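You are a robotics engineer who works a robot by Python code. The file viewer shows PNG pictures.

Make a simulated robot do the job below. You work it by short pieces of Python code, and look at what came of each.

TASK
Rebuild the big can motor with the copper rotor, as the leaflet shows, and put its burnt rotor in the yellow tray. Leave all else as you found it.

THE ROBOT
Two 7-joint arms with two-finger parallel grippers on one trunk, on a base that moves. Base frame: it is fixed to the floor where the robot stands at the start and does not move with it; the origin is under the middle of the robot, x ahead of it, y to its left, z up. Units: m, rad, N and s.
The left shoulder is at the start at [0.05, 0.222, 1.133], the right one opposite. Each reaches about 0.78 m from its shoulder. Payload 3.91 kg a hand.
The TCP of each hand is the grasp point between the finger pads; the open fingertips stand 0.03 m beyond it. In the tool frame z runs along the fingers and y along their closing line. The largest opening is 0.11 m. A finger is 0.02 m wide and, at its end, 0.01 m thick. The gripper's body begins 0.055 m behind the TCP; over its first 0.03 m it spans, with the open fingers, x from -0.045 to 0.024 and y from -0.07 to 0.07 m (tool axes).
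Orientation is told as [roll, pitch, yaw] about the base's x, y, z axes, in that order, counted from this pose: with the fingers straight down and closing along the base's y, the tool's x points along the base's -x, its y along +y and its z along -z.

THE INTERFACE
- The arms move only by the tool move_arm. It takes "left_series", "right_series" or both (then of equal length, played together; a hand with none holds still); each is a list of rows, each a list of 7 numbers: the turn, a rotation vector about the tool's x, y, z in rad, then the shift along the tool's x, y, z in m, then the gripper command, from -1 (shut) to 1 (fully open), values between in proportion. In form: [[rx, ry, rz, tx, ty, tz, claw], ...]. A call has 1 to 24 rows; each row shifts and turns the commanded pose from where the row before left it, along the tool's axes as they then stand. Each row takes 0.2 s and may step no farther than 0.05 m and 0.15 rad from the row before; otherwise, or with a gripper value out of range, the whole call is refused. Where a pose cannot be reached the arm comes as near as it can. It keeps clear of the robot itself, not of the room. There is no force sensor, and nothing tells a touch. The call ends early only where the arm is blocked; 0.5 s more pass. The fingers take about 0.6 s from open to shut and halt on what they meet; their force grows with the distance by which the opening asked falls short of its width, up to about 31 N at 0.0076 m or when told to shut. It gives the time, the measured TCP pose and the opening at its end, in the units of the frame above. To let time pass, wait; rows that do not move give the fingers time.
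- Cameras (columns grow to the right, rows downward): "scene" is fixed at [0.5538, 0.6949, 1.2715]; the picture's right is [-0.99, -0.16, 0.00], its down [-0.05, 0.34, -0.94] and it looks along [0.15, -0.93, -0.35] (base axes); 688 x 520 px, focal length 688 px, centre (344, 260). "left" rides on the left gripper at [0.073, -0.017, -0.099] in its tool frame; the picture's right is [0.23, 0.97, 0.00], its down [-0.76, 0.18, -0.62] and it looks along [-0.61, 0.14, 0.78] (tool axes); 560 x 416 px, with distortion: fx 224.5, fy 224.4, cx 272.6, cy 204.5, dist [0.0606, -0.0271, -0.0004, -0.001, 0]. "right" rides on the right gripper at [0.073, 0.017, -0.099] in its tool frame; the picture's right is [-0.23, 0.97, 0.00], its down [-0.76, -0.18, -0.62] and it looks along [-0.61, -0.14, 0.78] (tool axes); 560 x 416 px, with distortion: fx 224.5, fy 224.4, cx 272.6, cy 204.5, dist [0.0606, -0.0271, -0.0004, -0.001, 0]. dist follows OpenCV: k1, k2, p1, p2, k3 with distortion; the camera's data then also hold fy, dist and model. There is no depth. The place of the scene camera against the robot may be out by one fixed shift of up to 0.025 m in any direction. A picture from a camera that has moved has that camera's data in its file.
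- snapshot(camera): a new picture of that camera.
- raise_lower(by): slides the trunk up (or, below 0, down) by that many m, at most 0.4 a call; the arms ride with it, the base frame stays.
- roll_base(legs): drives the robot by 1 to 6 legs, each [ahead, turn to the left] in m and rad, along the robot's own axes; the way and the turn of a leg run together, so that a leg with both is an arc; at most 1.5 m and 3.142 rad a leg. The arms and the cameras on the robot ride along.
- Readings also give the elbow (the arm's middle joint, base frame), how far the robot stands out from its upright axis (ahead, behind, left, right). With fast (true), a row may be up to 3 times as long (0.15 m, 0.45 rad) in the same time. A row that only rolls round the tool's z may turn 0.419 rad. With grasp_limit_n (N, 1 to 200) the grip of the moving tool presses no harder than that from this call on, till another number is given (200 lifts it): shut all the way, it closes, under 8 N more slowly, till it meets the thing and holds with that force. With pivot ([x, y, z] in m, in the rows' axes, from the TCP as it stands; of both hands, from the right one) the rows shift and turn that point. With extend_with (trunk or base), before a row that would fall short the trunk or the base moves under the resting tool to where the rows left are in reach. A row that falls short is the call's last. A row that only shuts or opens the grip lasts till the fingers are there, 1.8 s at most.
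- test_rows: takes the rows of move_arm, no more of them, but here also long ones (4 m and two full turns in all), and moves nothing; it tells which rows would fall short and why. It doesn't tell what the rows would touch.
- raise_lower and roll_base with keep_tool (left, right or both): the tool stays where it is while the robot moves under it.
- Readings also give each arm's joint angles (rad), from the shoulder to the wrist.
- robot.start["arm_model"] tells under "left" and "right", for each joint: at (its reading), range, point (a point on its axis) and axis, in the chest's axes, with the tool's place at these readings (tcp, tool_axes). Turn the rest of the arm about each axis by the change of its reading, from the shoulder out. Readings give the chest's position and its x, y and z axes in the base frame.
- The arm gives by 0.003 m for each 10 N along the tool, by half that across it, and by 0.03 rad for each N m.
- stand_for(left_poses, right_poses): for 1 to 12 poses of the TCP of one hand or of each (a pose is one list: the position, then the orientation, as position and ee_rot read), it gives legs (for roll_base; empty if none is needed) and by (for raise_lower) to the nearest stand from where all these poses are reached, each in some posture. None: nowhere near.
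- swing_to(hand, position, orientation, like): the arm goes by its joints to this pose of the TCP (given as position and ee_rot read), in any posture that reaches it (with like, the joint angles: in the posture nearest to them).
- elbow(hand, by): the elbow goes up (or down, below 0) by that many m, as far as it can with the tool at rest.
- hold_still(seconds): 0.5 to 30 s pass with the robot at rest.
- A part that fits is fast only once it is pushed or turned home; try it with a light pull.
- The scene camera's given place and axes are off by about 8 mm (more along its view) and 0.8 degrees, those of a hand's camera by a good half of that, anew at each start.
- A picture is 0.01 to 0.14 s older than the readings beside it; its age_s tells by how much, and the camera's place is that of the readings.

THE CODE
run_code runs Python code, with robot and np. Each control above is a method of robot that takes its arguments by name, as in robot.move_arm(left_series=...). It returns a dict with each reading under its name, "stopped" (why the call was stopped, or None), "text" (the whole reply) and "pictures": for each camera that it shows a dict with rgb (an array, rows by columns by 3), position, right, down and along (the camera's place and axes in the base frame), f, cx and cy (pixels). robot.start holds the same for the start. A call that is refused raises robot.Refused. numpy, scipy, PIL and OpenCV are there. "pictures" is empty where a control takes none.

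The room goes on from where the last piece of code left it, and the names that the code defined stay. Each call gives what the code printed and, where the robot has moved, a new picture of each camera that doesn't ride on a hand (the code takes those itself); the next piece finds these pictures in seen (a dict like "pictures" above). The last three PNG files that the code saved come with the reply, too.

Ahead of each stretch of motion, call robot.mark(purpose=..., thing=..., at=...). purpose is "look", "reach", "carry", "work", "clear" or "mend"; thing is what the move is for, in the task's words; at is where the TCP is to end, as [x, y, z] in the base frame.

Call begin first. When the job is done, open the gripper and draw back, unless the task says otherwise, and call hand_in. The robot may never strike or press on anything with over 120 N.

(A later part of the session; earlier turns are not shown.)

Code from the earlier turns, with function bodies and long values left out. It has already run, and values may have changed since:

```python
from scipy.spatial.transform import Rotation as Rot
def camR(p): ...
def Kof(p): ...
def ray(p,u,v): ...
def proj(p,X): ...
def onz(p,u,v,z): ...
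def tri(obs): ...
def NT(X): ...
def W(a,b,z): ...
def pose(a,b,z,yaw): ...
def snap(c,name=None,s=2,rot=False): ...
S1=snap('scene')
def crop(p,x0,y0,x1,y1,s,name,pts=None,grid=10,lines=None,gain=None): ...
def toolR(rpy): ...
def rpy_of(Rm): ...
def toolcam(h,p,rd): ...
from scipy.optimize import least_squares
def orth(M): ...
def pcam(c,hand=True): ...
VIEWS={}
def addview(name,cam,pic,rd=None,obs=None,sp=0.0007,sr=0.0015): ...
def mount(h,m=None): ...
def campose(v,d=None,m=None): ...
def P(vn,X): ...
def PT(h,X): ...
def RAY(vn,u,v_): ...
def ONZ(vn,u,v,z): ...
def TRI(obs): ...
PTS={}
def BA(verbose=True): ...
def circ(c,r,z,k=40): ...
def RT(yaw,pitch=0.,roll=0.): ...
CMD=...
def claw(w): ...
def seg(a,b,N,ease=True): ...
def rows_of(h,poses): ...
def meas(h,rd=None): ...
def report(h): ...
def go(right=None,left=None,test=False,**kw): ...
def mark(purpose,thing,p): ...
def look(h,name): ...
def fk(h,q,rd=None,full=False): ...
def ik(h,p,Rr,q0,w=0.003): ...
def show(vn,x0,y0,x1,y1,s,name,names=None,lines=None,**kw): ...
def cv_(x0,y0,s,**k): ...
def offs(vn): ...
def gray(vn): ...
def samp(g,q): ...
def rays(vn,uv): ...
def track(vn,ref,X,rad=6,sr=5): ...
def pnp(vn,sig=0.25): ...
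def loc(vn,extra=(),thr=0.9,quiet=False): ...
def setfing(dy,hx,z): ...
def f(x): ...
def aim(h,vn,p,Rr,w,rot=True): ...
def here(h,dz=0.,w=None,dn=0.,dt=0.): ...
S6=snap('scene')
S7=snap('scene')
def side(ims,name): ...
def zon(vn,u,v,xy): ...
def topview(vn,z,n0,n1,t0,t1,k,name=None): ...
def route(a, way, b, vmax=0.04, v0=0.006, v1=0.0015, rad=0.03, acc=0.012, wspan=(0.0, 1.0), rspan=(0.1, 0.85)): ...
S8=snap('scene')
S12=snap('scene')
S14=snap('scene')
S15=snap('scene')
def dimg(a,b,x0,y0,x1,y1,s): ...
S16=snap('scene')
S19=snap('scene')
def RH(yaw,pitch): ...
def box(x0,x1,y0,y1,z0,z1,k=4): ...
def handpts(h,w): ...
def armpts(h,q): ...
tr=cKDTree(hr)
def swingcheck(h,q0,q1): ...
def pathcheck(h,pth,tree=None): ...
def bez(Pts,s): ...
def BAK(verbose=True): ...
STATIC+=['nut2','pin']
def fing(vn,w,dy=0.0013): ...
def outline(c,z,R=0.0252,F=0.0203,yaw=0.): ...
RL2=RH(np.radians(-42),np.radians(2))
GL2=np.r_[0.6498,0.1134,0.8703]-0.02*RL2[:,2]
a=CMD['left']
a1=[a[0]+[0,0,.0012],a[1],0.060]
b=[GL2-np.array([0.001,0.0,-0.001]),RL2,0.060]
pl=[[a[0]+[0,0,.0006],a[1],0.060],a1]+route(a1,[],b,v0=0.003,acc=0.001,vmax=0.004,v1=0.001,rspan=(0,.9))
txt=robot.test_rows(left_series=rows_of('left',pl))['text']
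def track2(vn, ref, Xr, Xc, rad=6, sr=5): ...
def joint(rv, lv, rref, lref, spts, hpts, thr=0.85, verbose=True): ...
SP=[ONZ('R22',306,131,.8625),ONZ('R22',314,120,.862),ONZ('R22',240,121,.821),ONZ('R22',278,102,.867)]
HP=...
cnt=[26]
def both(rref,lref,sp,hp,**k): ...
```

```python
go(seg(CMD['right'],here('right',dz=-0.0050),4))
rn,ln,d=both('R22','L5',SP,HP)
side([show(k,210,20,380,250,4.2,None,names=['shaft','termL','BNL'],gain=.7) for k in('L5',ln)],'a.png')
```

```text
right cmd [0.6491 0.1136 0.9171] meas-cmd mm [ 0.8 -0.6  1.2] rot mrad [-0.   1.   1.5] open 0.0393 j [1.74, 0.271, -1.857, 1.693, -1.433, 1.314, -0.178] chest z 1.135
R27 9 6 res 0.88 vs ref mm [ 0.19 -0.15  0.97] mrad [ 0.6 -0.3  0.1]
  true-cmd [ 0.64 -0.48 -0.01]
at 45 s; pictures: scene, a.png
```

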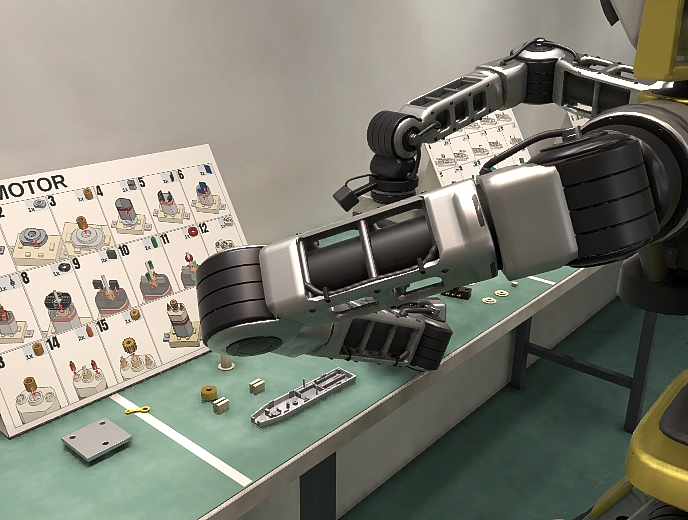

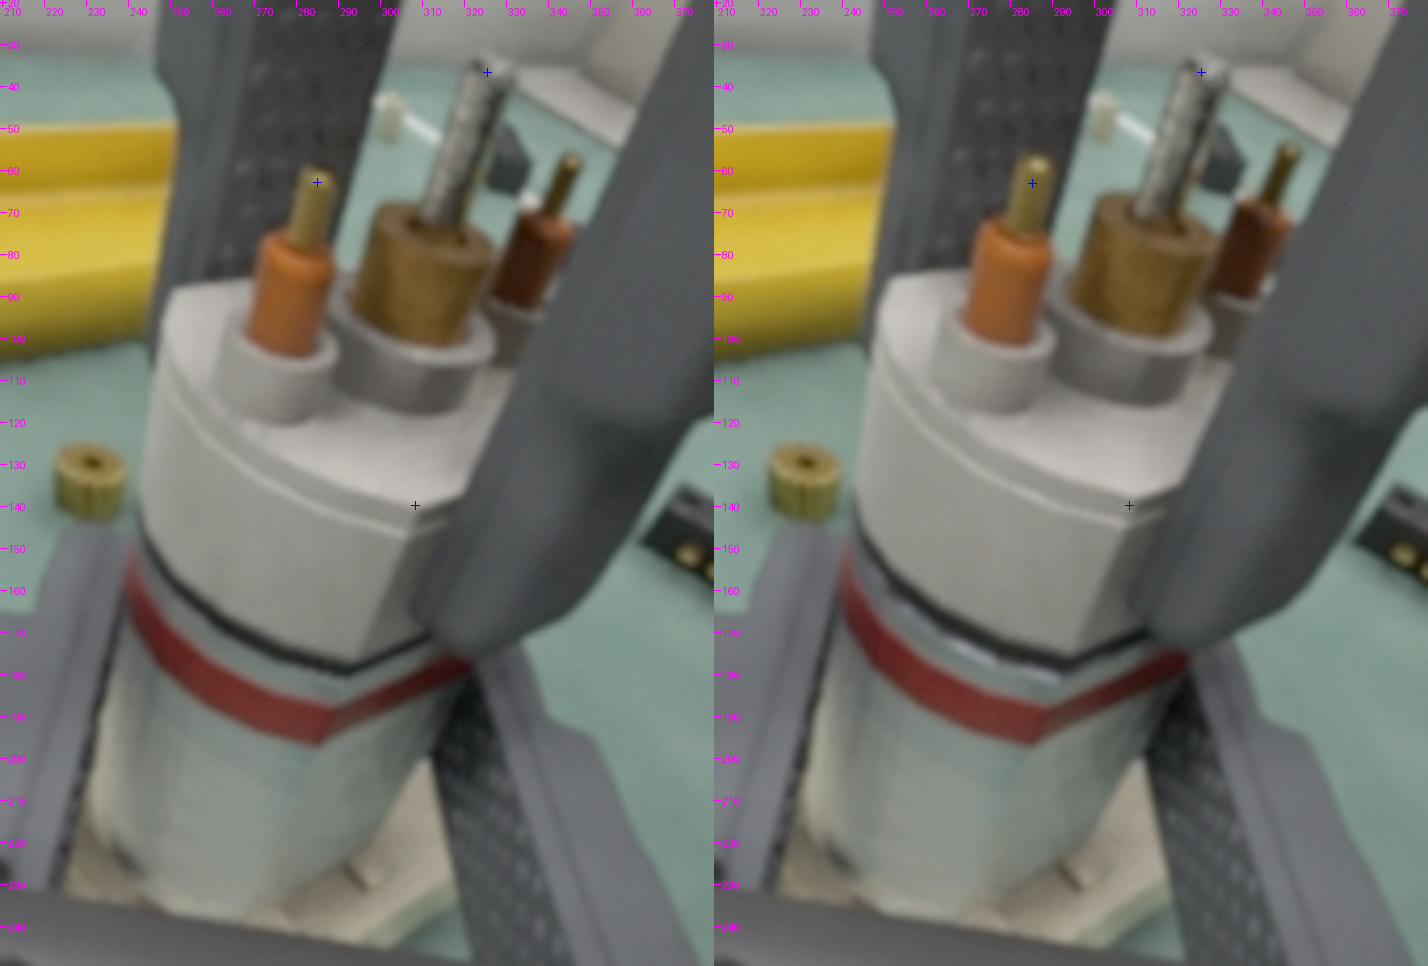

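```python
GL2=np.r_[0.6498,0.1134,0.8708]-0.02*RL2[:,2]
a=CMD['left'];a0=[a[0]+[0,0,.0012],a[1],0.060];b=[GL2-np.array([0.001,0.0,-0.001]),RL2,0.060]
pl=[[a[0]+[0,0,.0008],a[1],0.060],a0,a0]+route(a0,[],b,v0=0.003,acc=0.001,vmax=0.004,v1=0.001,rspan=(0,.9))
mark('reach','brush plate rim and can, to hold them down',GL2)
go(left=pl);report('right')
L9=look('left','L9');loc('L9');R28=look('right','R28');loc('R28')
v=VIEWS['L9'];print('can in left tool',(np.r_[0.6498,0.1134,0.8815]-v['p'])@v['R'])
show('L9',160,20,420,260,4.5,'a.png',names=['shaft'],gain=.7)
show('R28',120,20,420,260,4,'b.png',names=[],lines=fing('L9',.060))
```

```text
left cmd [0.6339 0.1268 0.8725] meas-cmd mm [-0.2 -1.4 -0.4] rot mrad [-0.7  1.8  0.2] open 0.0599 j [1.107, 0.637, -2.063, 2.044, -1.016, -0.983, -1.066] chest z 1.1349
right cmd [0.6491 0.1136 0.9171] meas-cmd mm [ 0.9 -0.5  1.2] rot mrad [-0.   1.   1.5] open 0.0393 j [1.74, 0.271, -1.857, 1.693, -1.435, 1.314, -0.178] chest z 1.1349
L9 11 ['JNR', 'd1', 'd2', 'd3', 'd4', 'swA', 'swB', 'swC', 'swD', 'cube', 'nut2'] rms 0.1
  TCP [0.6341 0.126  0.8722] true-cmd mm [ 0.17 -0.75 -0.33] mrad [-0.   3.2 -0.1]  tip [0.6564 0.106  0.871 ]
R28 6 ['JNL', 'JFL', 'tLn', 'tLf', 'brass', 'pin'] rms 0.07
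  TCP [0.65   0.1132 0.9171] true-cmd mm [ 0.88 -0.43  0.01] mrad [0.7 0.1 2.8]  tip [0.65   0.1132 0.8871]
can in left tool [ 0.0101 -0.0011  0.0197]
at 47 s; pictures: scene, a.png, b.png
```

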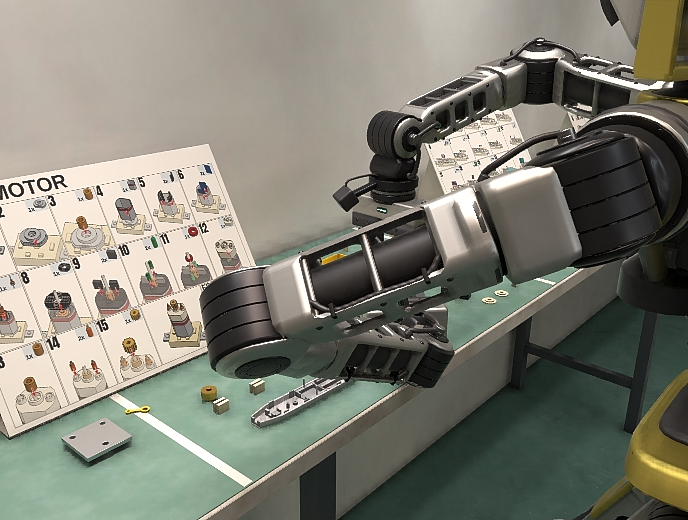

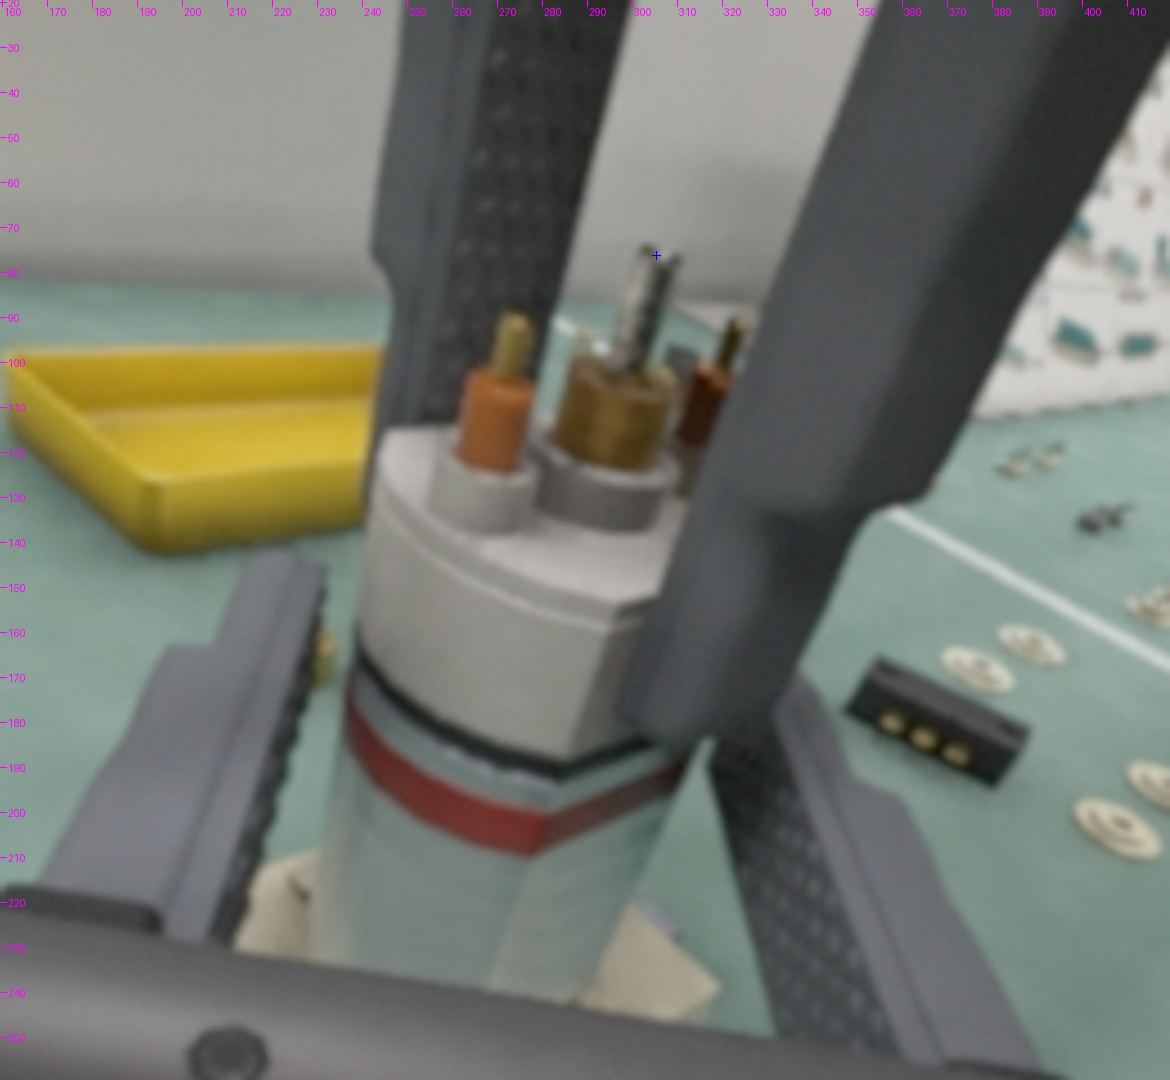

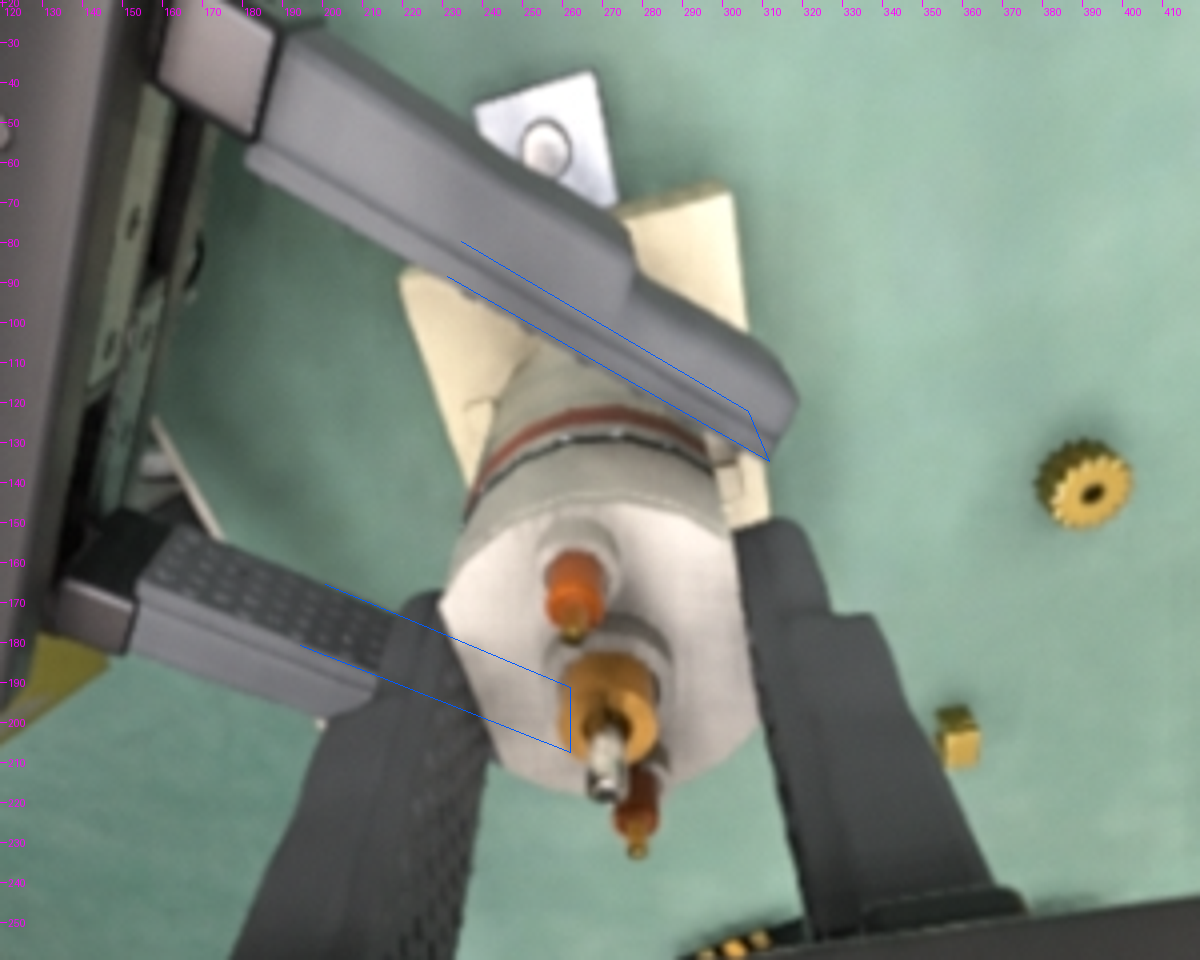

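```python
mark('work','brush plate and can: hold them down',GL2)
a=CMD['left'];b=[a[0]-0.0009*RL2[:,1]-[0,0,.0002],a[1],0.055];c=[b[0],b[1],0.]
go(left=seg(a,b,2)+[c,c,c,c]+seg(c,[c[0]-[0,0,.0012],c[1],0.],2));report('right')
L10=look('left','L10');loc('L10');R29=look('right','R29');loc('R29')
mark('work','end cap: pull it off the brush plate',CMD['right'][0]+[0,0,.05])
go(seg(CMD['right'],here('right',dz=0.0065,dn=0.0002),4))
L11=look('left','L11');loc('L11');R30=look('right','R30');loc('R30')
side([show(k,200,60,350,240,4.6,None,names=['shaft'],gain=.6) for k in('L10','L11')],'a.png')
side([show(k,210,90,330,240,6,None,names=['shaft']) for k in('R29','R30')],'b.png')
```

```text
left cmd [0.6345 0.1274 0.8711] meas-cmd mm [ 0.7 -0.2  3.6] rot mrad [-1.3  1.  -2.8] open 0.0491 j [1.105, 0.642, -2.063, 2.044, -1.026, -0.977, -1.059] chest z 1.135
right cmd [0.6491 0.1136 0.9171] meas-cmd mm [ 0.9 -0.4  1.2] rot mrad [-0.  -1.  -0.5] open 0.0393 j [1.74, 0.269, -1.857, 1.693, -1.435, 1.314, -0.176] chest z 1.135
L10 11 ['JNR', 'd1', 'd2', 'd3', 'd4', 'swA', 'swB', 'swC', 'swD', 'cube', 'nut2'] rms 0.12
  TCP [0.6343 0.1277 0.8721] true-cmd mm [-0.24  0.28  1.  ] mrad [-2.9  0.4 -3.9]  tip [0.6565 0.1076 0.8711]
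R29 5 ['JFL', 'tLn', 'tLf', 'brass', 'pin'] rms 0.05
  TCP [0.6498 0.1133 0.917 ] true-cmd mm [ 0.75 -0.35 -0.1 ] mrad [ 0.7 -1.2  1.1]  tip [0.6499 0.1133 0.887 ]
right cmd [0.6493 0.1136 0.9236] meas-cmd mm [ 1.   0.1 -5.6] rot mrad [3.  0.  4.5] open 0.0393 j [1.742, 0.272, -1.854, 1.695, -1.431, 1.318, -0.18] chest z 1.1348
L11 11 ['JNR', 'd1', 'd2', 'd3', 'd4', 'swA', 'swB', 'swC', 'swD', 'cube', 'nut2'] rms 0.12
  TCP [0.635  0.1277 0.8731] true-cmd mm [0.4  0.24 2.04] mrad [-7.6 -3.2 -5.6]  tip [0.6571 0.1075 0.8723]
R30 5 ['JFL', 'tLn', 'tLf', 'brass', 'pin'] rms 0.09
  TCP [0.6503 0.1132 0.9184] true-cmd mm [ 1.04 -0.44 -5.16] mrad [ 1.8 -0.4  3.9]  tip [0.6504 0.1132 0.8884]
at 50 s; pictures: scene, a.png, b.png
```

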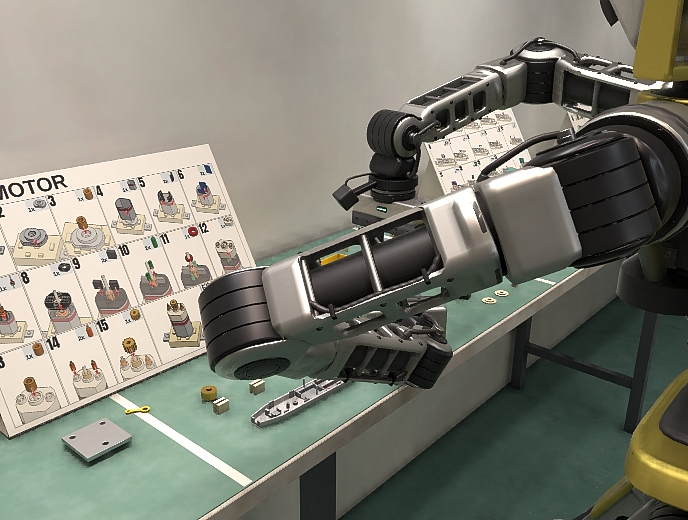

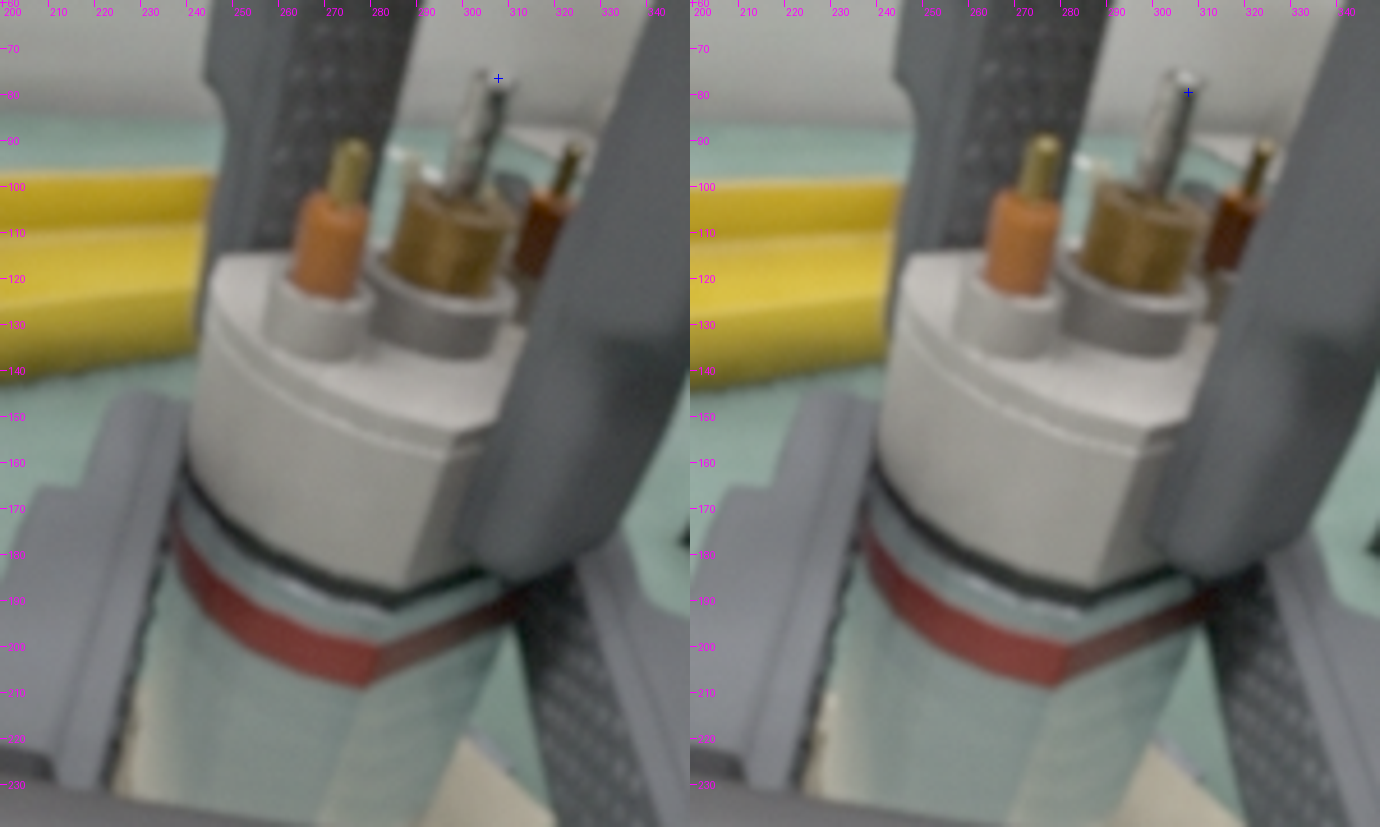

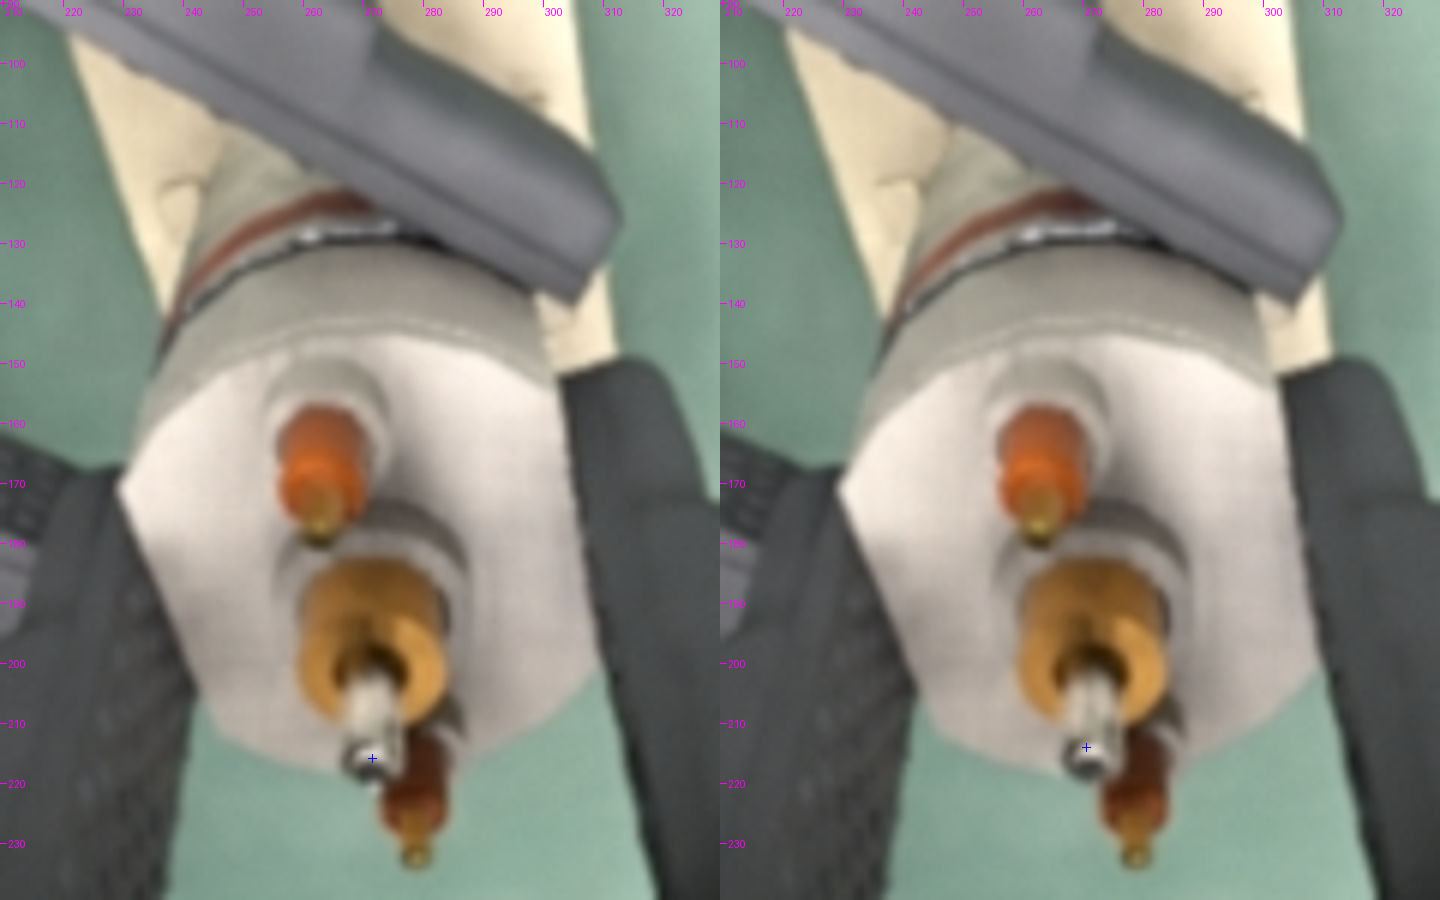

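```python
go(seg(CMD['right'],here('right',dz=0.003),4),seg(CMD['left'],here('left',dz=-0.002),4))
L12=look('left','L12');loc('L12');R31=look('right','R31');loc('R31')
side([show(k,200,60,350,240,4.6,None,names=['shaft'],gain=.6) for k in('L11','L12')],'a.png')
side([show(k,210,90,330,240,6,None,names=['shaft']) for k in('R30','R31')],'b.png')
```

```text
right cmd [0.6493 0.1136 0.9266] meas-cmd mm [ 1.9 -0.1 -1.8] rot mrad [-1.  -0.   3.5] open 0.0393 j [1.752, 0.272, -1.845, 1.693, -1.419, 1.33, -0.182] chest z 1.1331
left cmd [0.6345 0.1274 0.8691] meas-cmd mm [ 0.2 -0.6  4.1] rot mrad [-7.3 -9.8  1.2] open 0.0489 j [1.115, 0.634, -2.08, 2.039, -1.037, -0.998, -1.047] chest z 1.1331
L12 11 ['JNR', 'd1', 'd2', 'd3', 'd4', 'swA', 'swB', 'swC', 'swD', 'cube', 'nut2'] rms 0.11
  TCP [0.6341 0.1274 0.872 ] true-cmd mm [-0.41 -0.02  2.92] mrad [-7.5 -9.8 -1. ]  tip [0.6564 0.1073 0.8713]
R31 5 ['JFL', 'tLn', 'tLf', 'brass', 'pin'] rms 0.06
  TCP [0.6503 0.1134 0.9242] true-cmd mm [ 0.96 -0.24 -2.43] mrad [-0.6  0.7  3.2]  tip [0.6502 0.1133 0.8942]
at 52 s; pictures: scene, a.png, b.png
```

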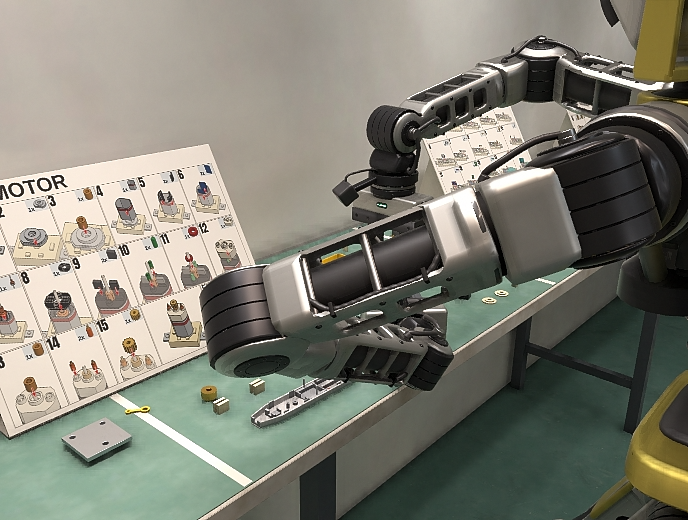

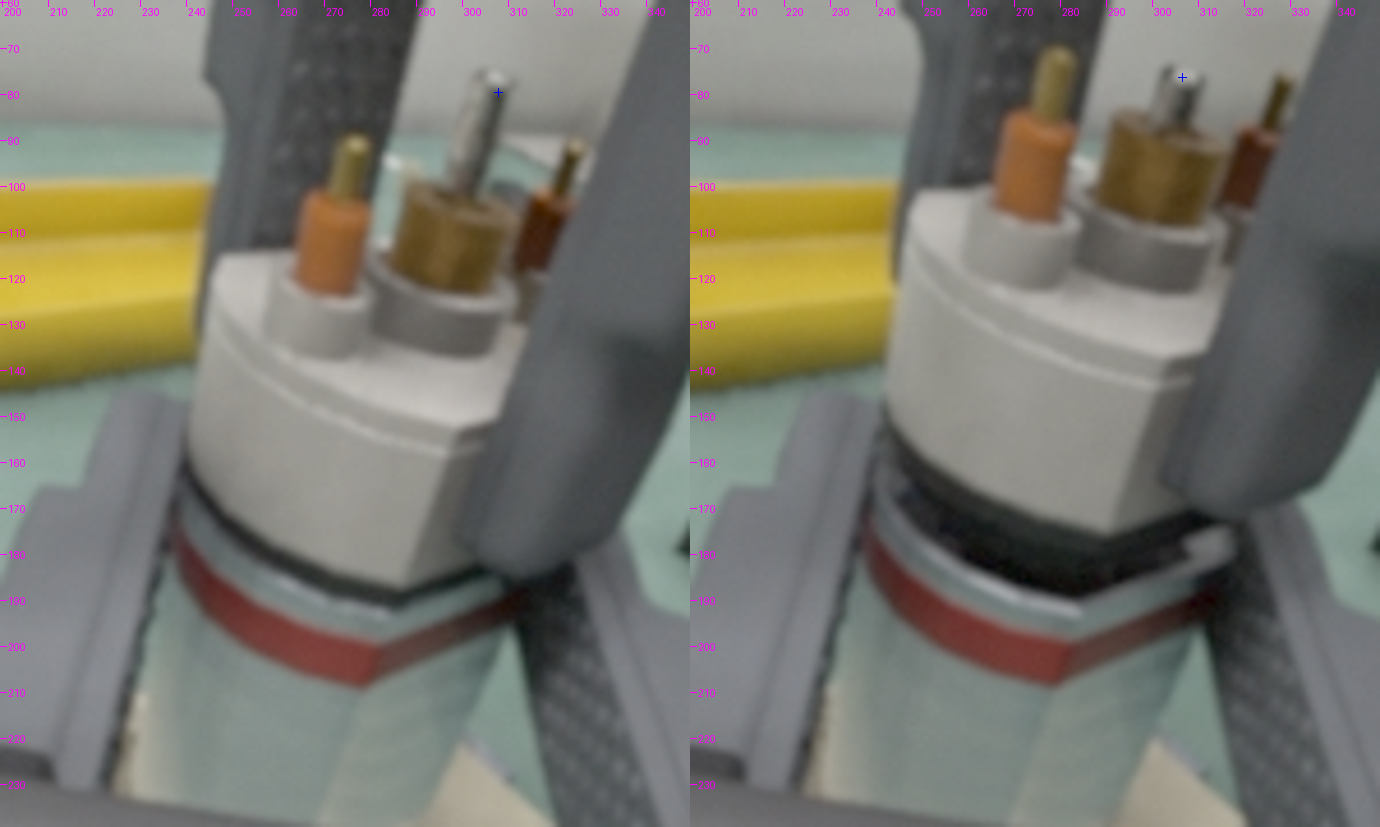

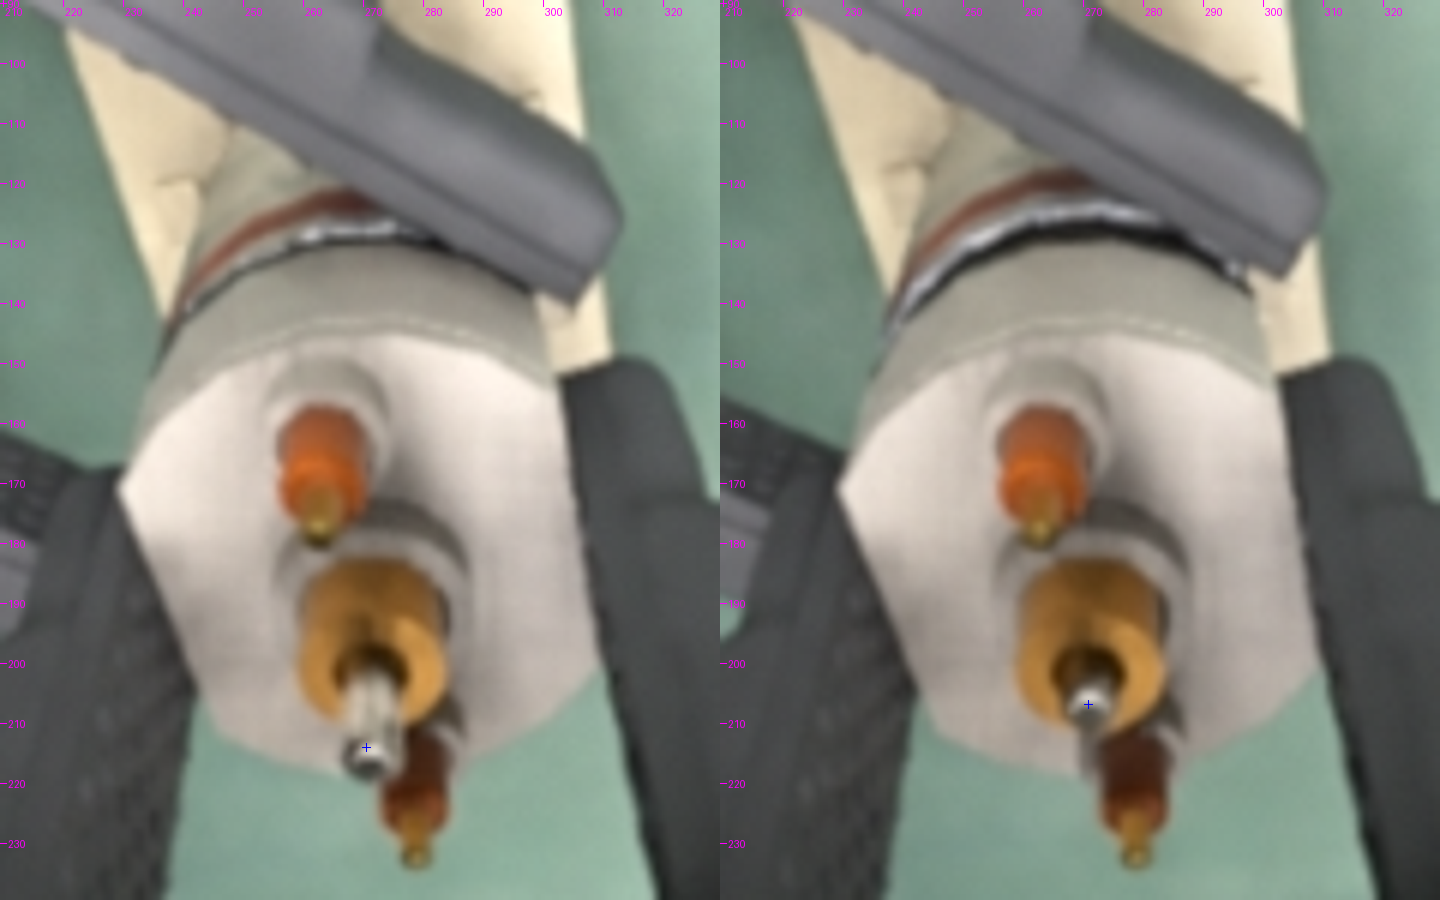

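```python
side([dimg(s,S1,360,245,425,345,5.4) for s in (S6,S7,S8,S12)],'a.png')
side([dimg(s,S12,360,245,425,345,5.4) for s in (S14,S15,S16,S19)],'b.png')
show('L12',225,140,335,215,12,'c.png',names=[],gain=.4)
```

```text
at 52 s; pictures: a.png, b.png, c.png
```

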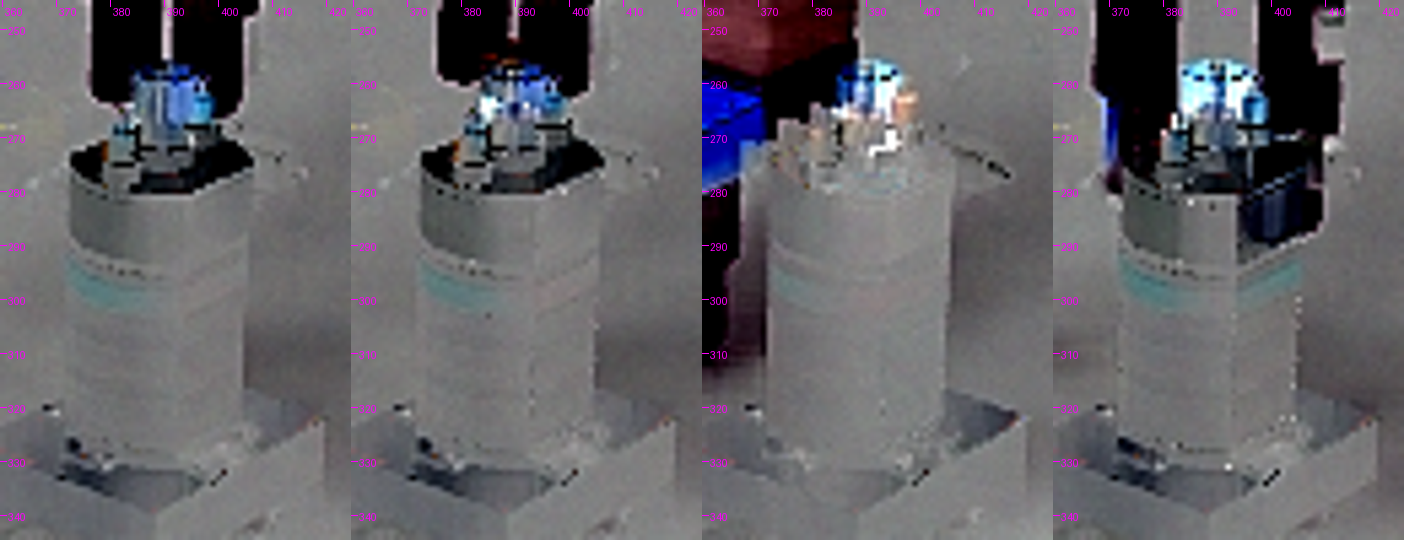

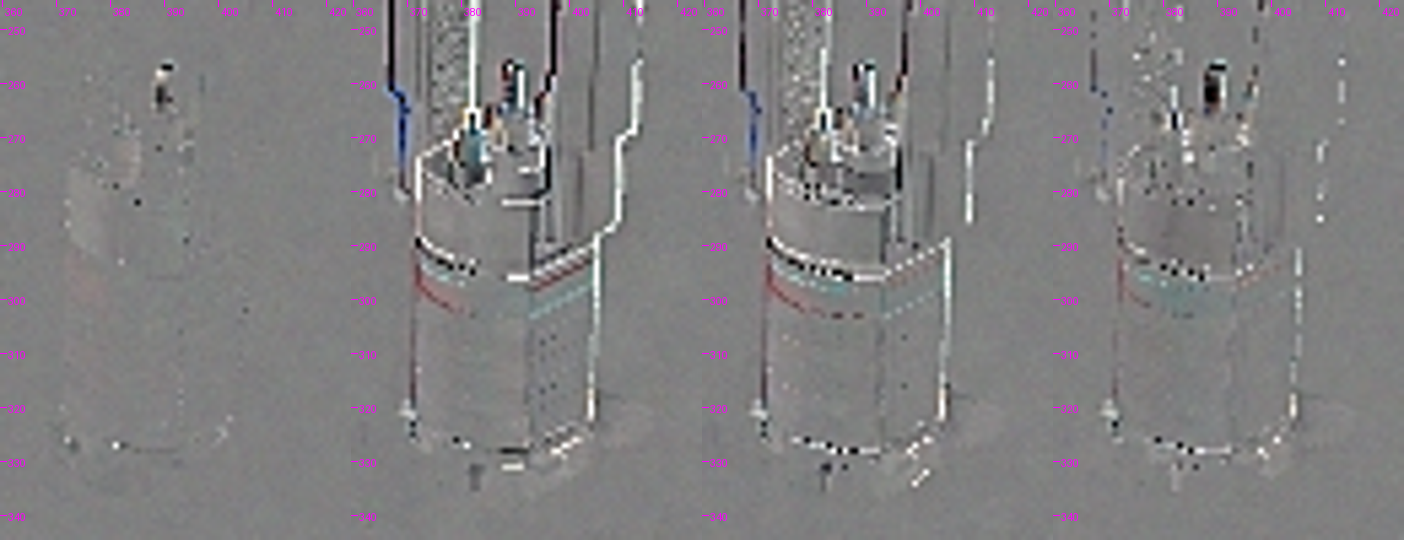

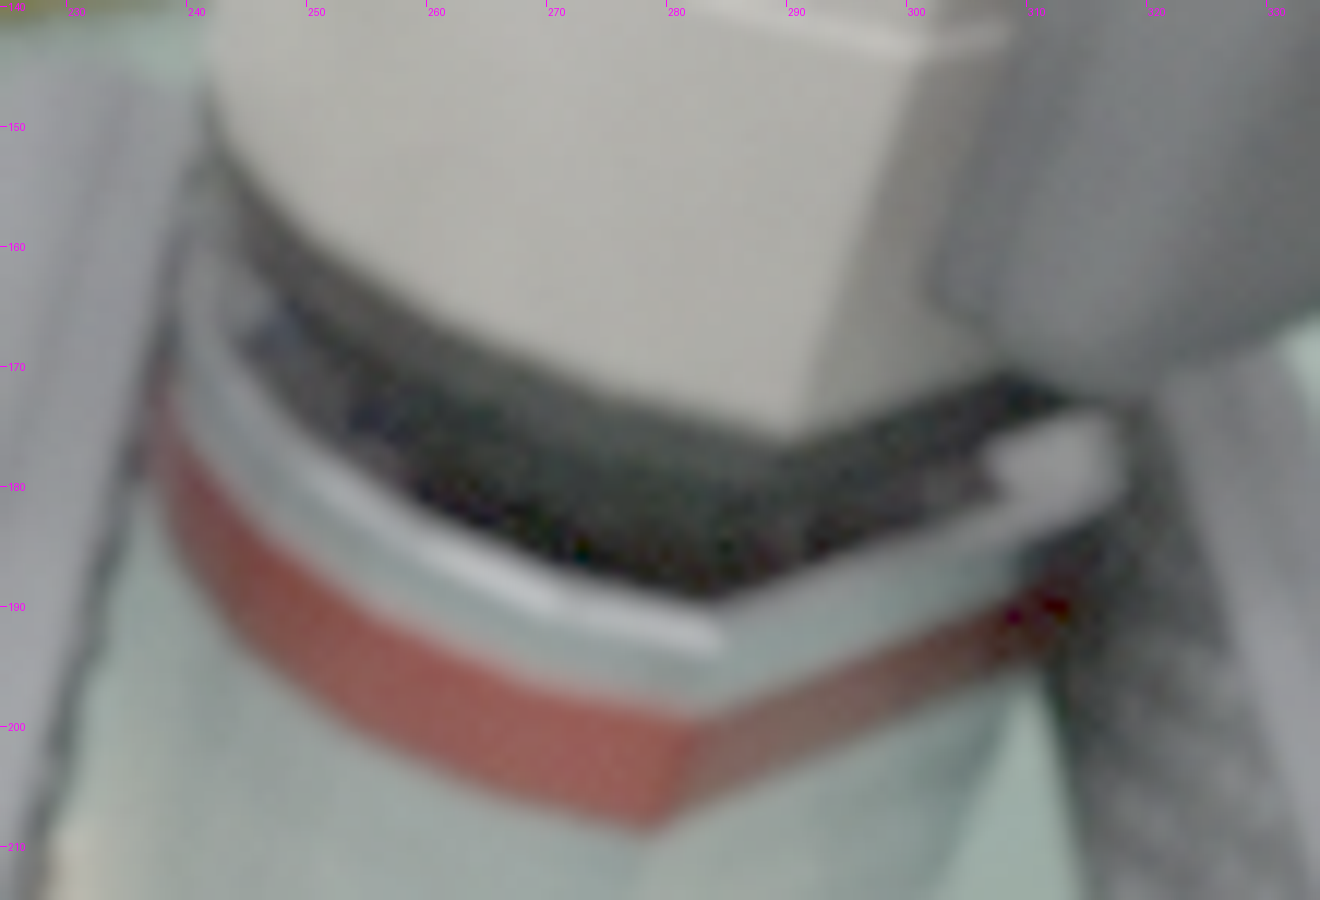

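```python
mark('work','end cap with brush plate: lift it off the rotor',[0.6497,0.1133,0.962])
go(seg(CMD['right'],here('right',dz=0.014,dn=-0.0005),5),seg(CMD['left'],here('left',dz=0.0019),3))
L13=look('left','L13');loc('L13');R32=look('right','R32');loc('R32')
side([show(k,200,20,350,240,4.6,None,names=['shaft'],gain=.5) for k in('L12','L13')],'a.png')
side([show(k,210,90,330,240,6,None,names=['shaft']) for k in('R31','R32')],'b.png')
```

```text
right cmd [0.6488 0.1136 0.9406] meas-cmd mm [-0.7 -0.6 -0.1] rot mrad [-1.  -0.   3.5] open 0.0393 j [1.778, 0.281, -1.822, 1.703, -1.395, 1.356, -0.182] chest z 1.1331
left cmd [0.6345 0.1274 0.871 ] meas-cmd mm [ 0.4 -0.6  2.4] rot mrad [-5.2 -4.9 -1.8] open 0.0489 j [1.119, 0.635, -2.079, 2.042, -1.03, -0.993, -1.049] chest z 1.1331
L13 11 ['JNR', 'd1', 'd2', 'd3', 'd4', 'swA', 'swB', 'swC', 'swD', 'cube', 'nut2'] rms 0.1
  TCP [0.6344 0.1274 0.8723] true-cmd mm [-0.19 -0.08  1.26] mrad [-5.4 -4.7 -1.7]  tip [0.6566 0.1073 0.8714]
R32 5 ['JFL', 'tLn', 'tLf', 'brass', 'pin'] rms 0.09
  TCP [0.6487 0.1125 0.94  ] true-cmd mm [-0.11 -1.09 -0.6 ] mrad [-0.3  0.9  3.4]  tip [0.6487 0.1125 0.91  ]
at 54 s; pictures: scene, a.png, b.png
```

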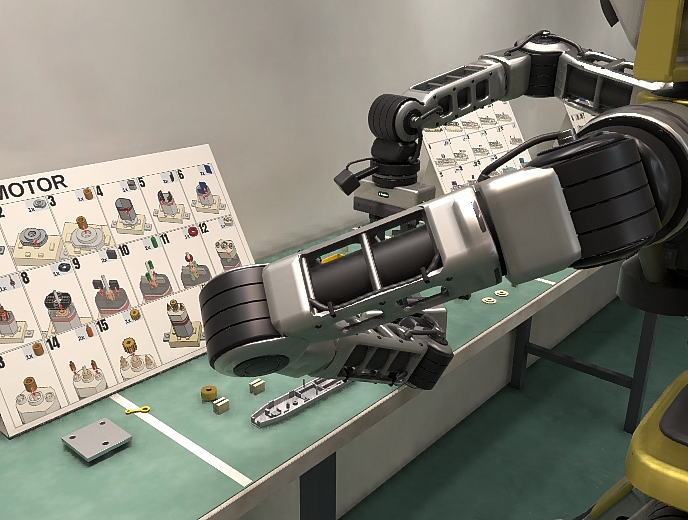

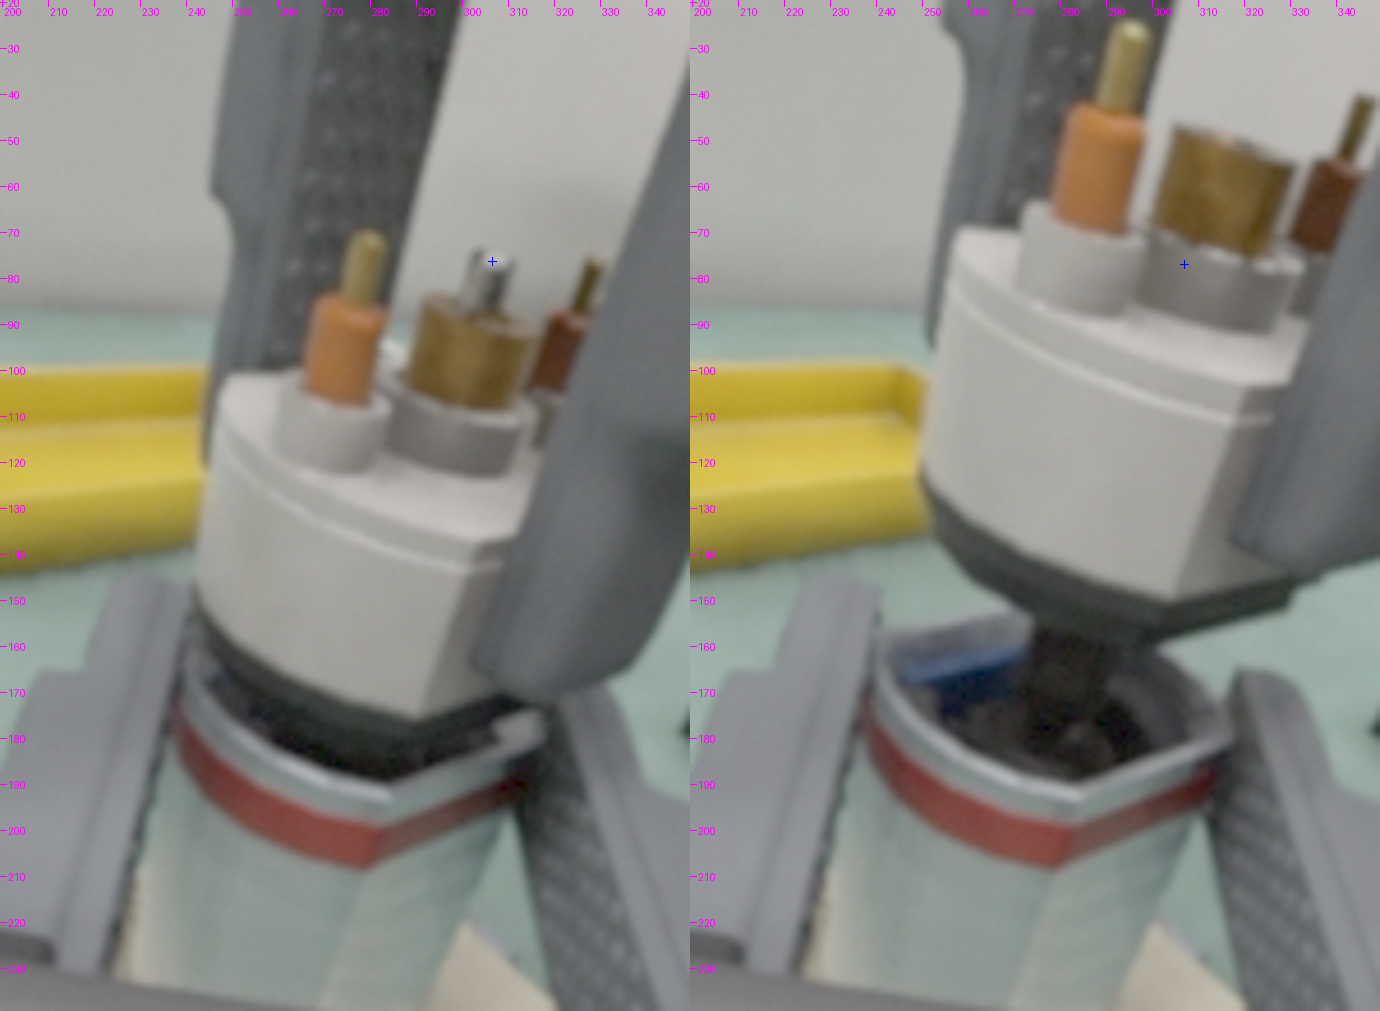

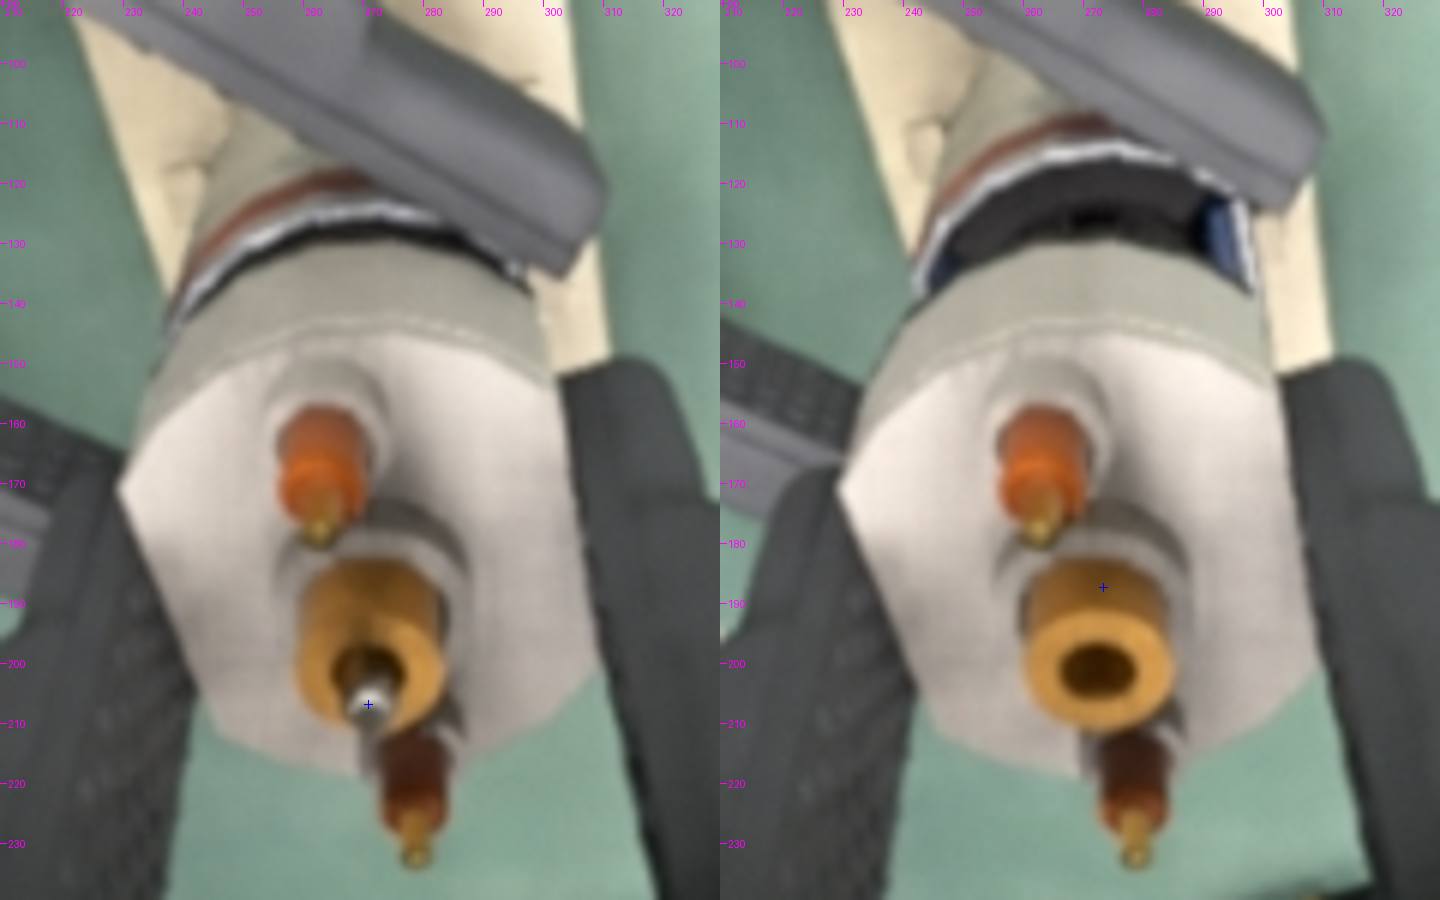

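```python
go(seg(CMD['right'],here('right',dz=0.018,dn=0.0007,dt=0.0006),5))
L14=look('left','L14');loc('L14',quiet=True);R33=look('right','R33');loc('R33')
side([show('L14',200,0,370,220,4.6,None,names=['shaft'],gain=.5),show('R33',210,70,330,230,5.5,None,names=['shaft'],gain=.7)],'a.png')
```

```text
right cmd [0.6495 0.1142 0.9586] meas-cmd mm [-0.  -1.5 -1.5] rot mrad [0.  0.  3.5] open 0.0393 j [1.82, 0.279, -1.817, 1.696, -1.349, 1.372, -0.195] chest z 1.1327
R33 7 ['JFL', 'tLn', 'tLf', 'd3', 'swA', 'brass', 'pin'] rms 0.06
  TCP [0.6496 0.1131 0.9575] true-cmd mm [ 0.08 -1.07 -1.15] mrad [ 0.8 -0.4  3.5]  tip [0.6496 0.1131 0.9275]
at 55 s; pictures: scene, a.png
```

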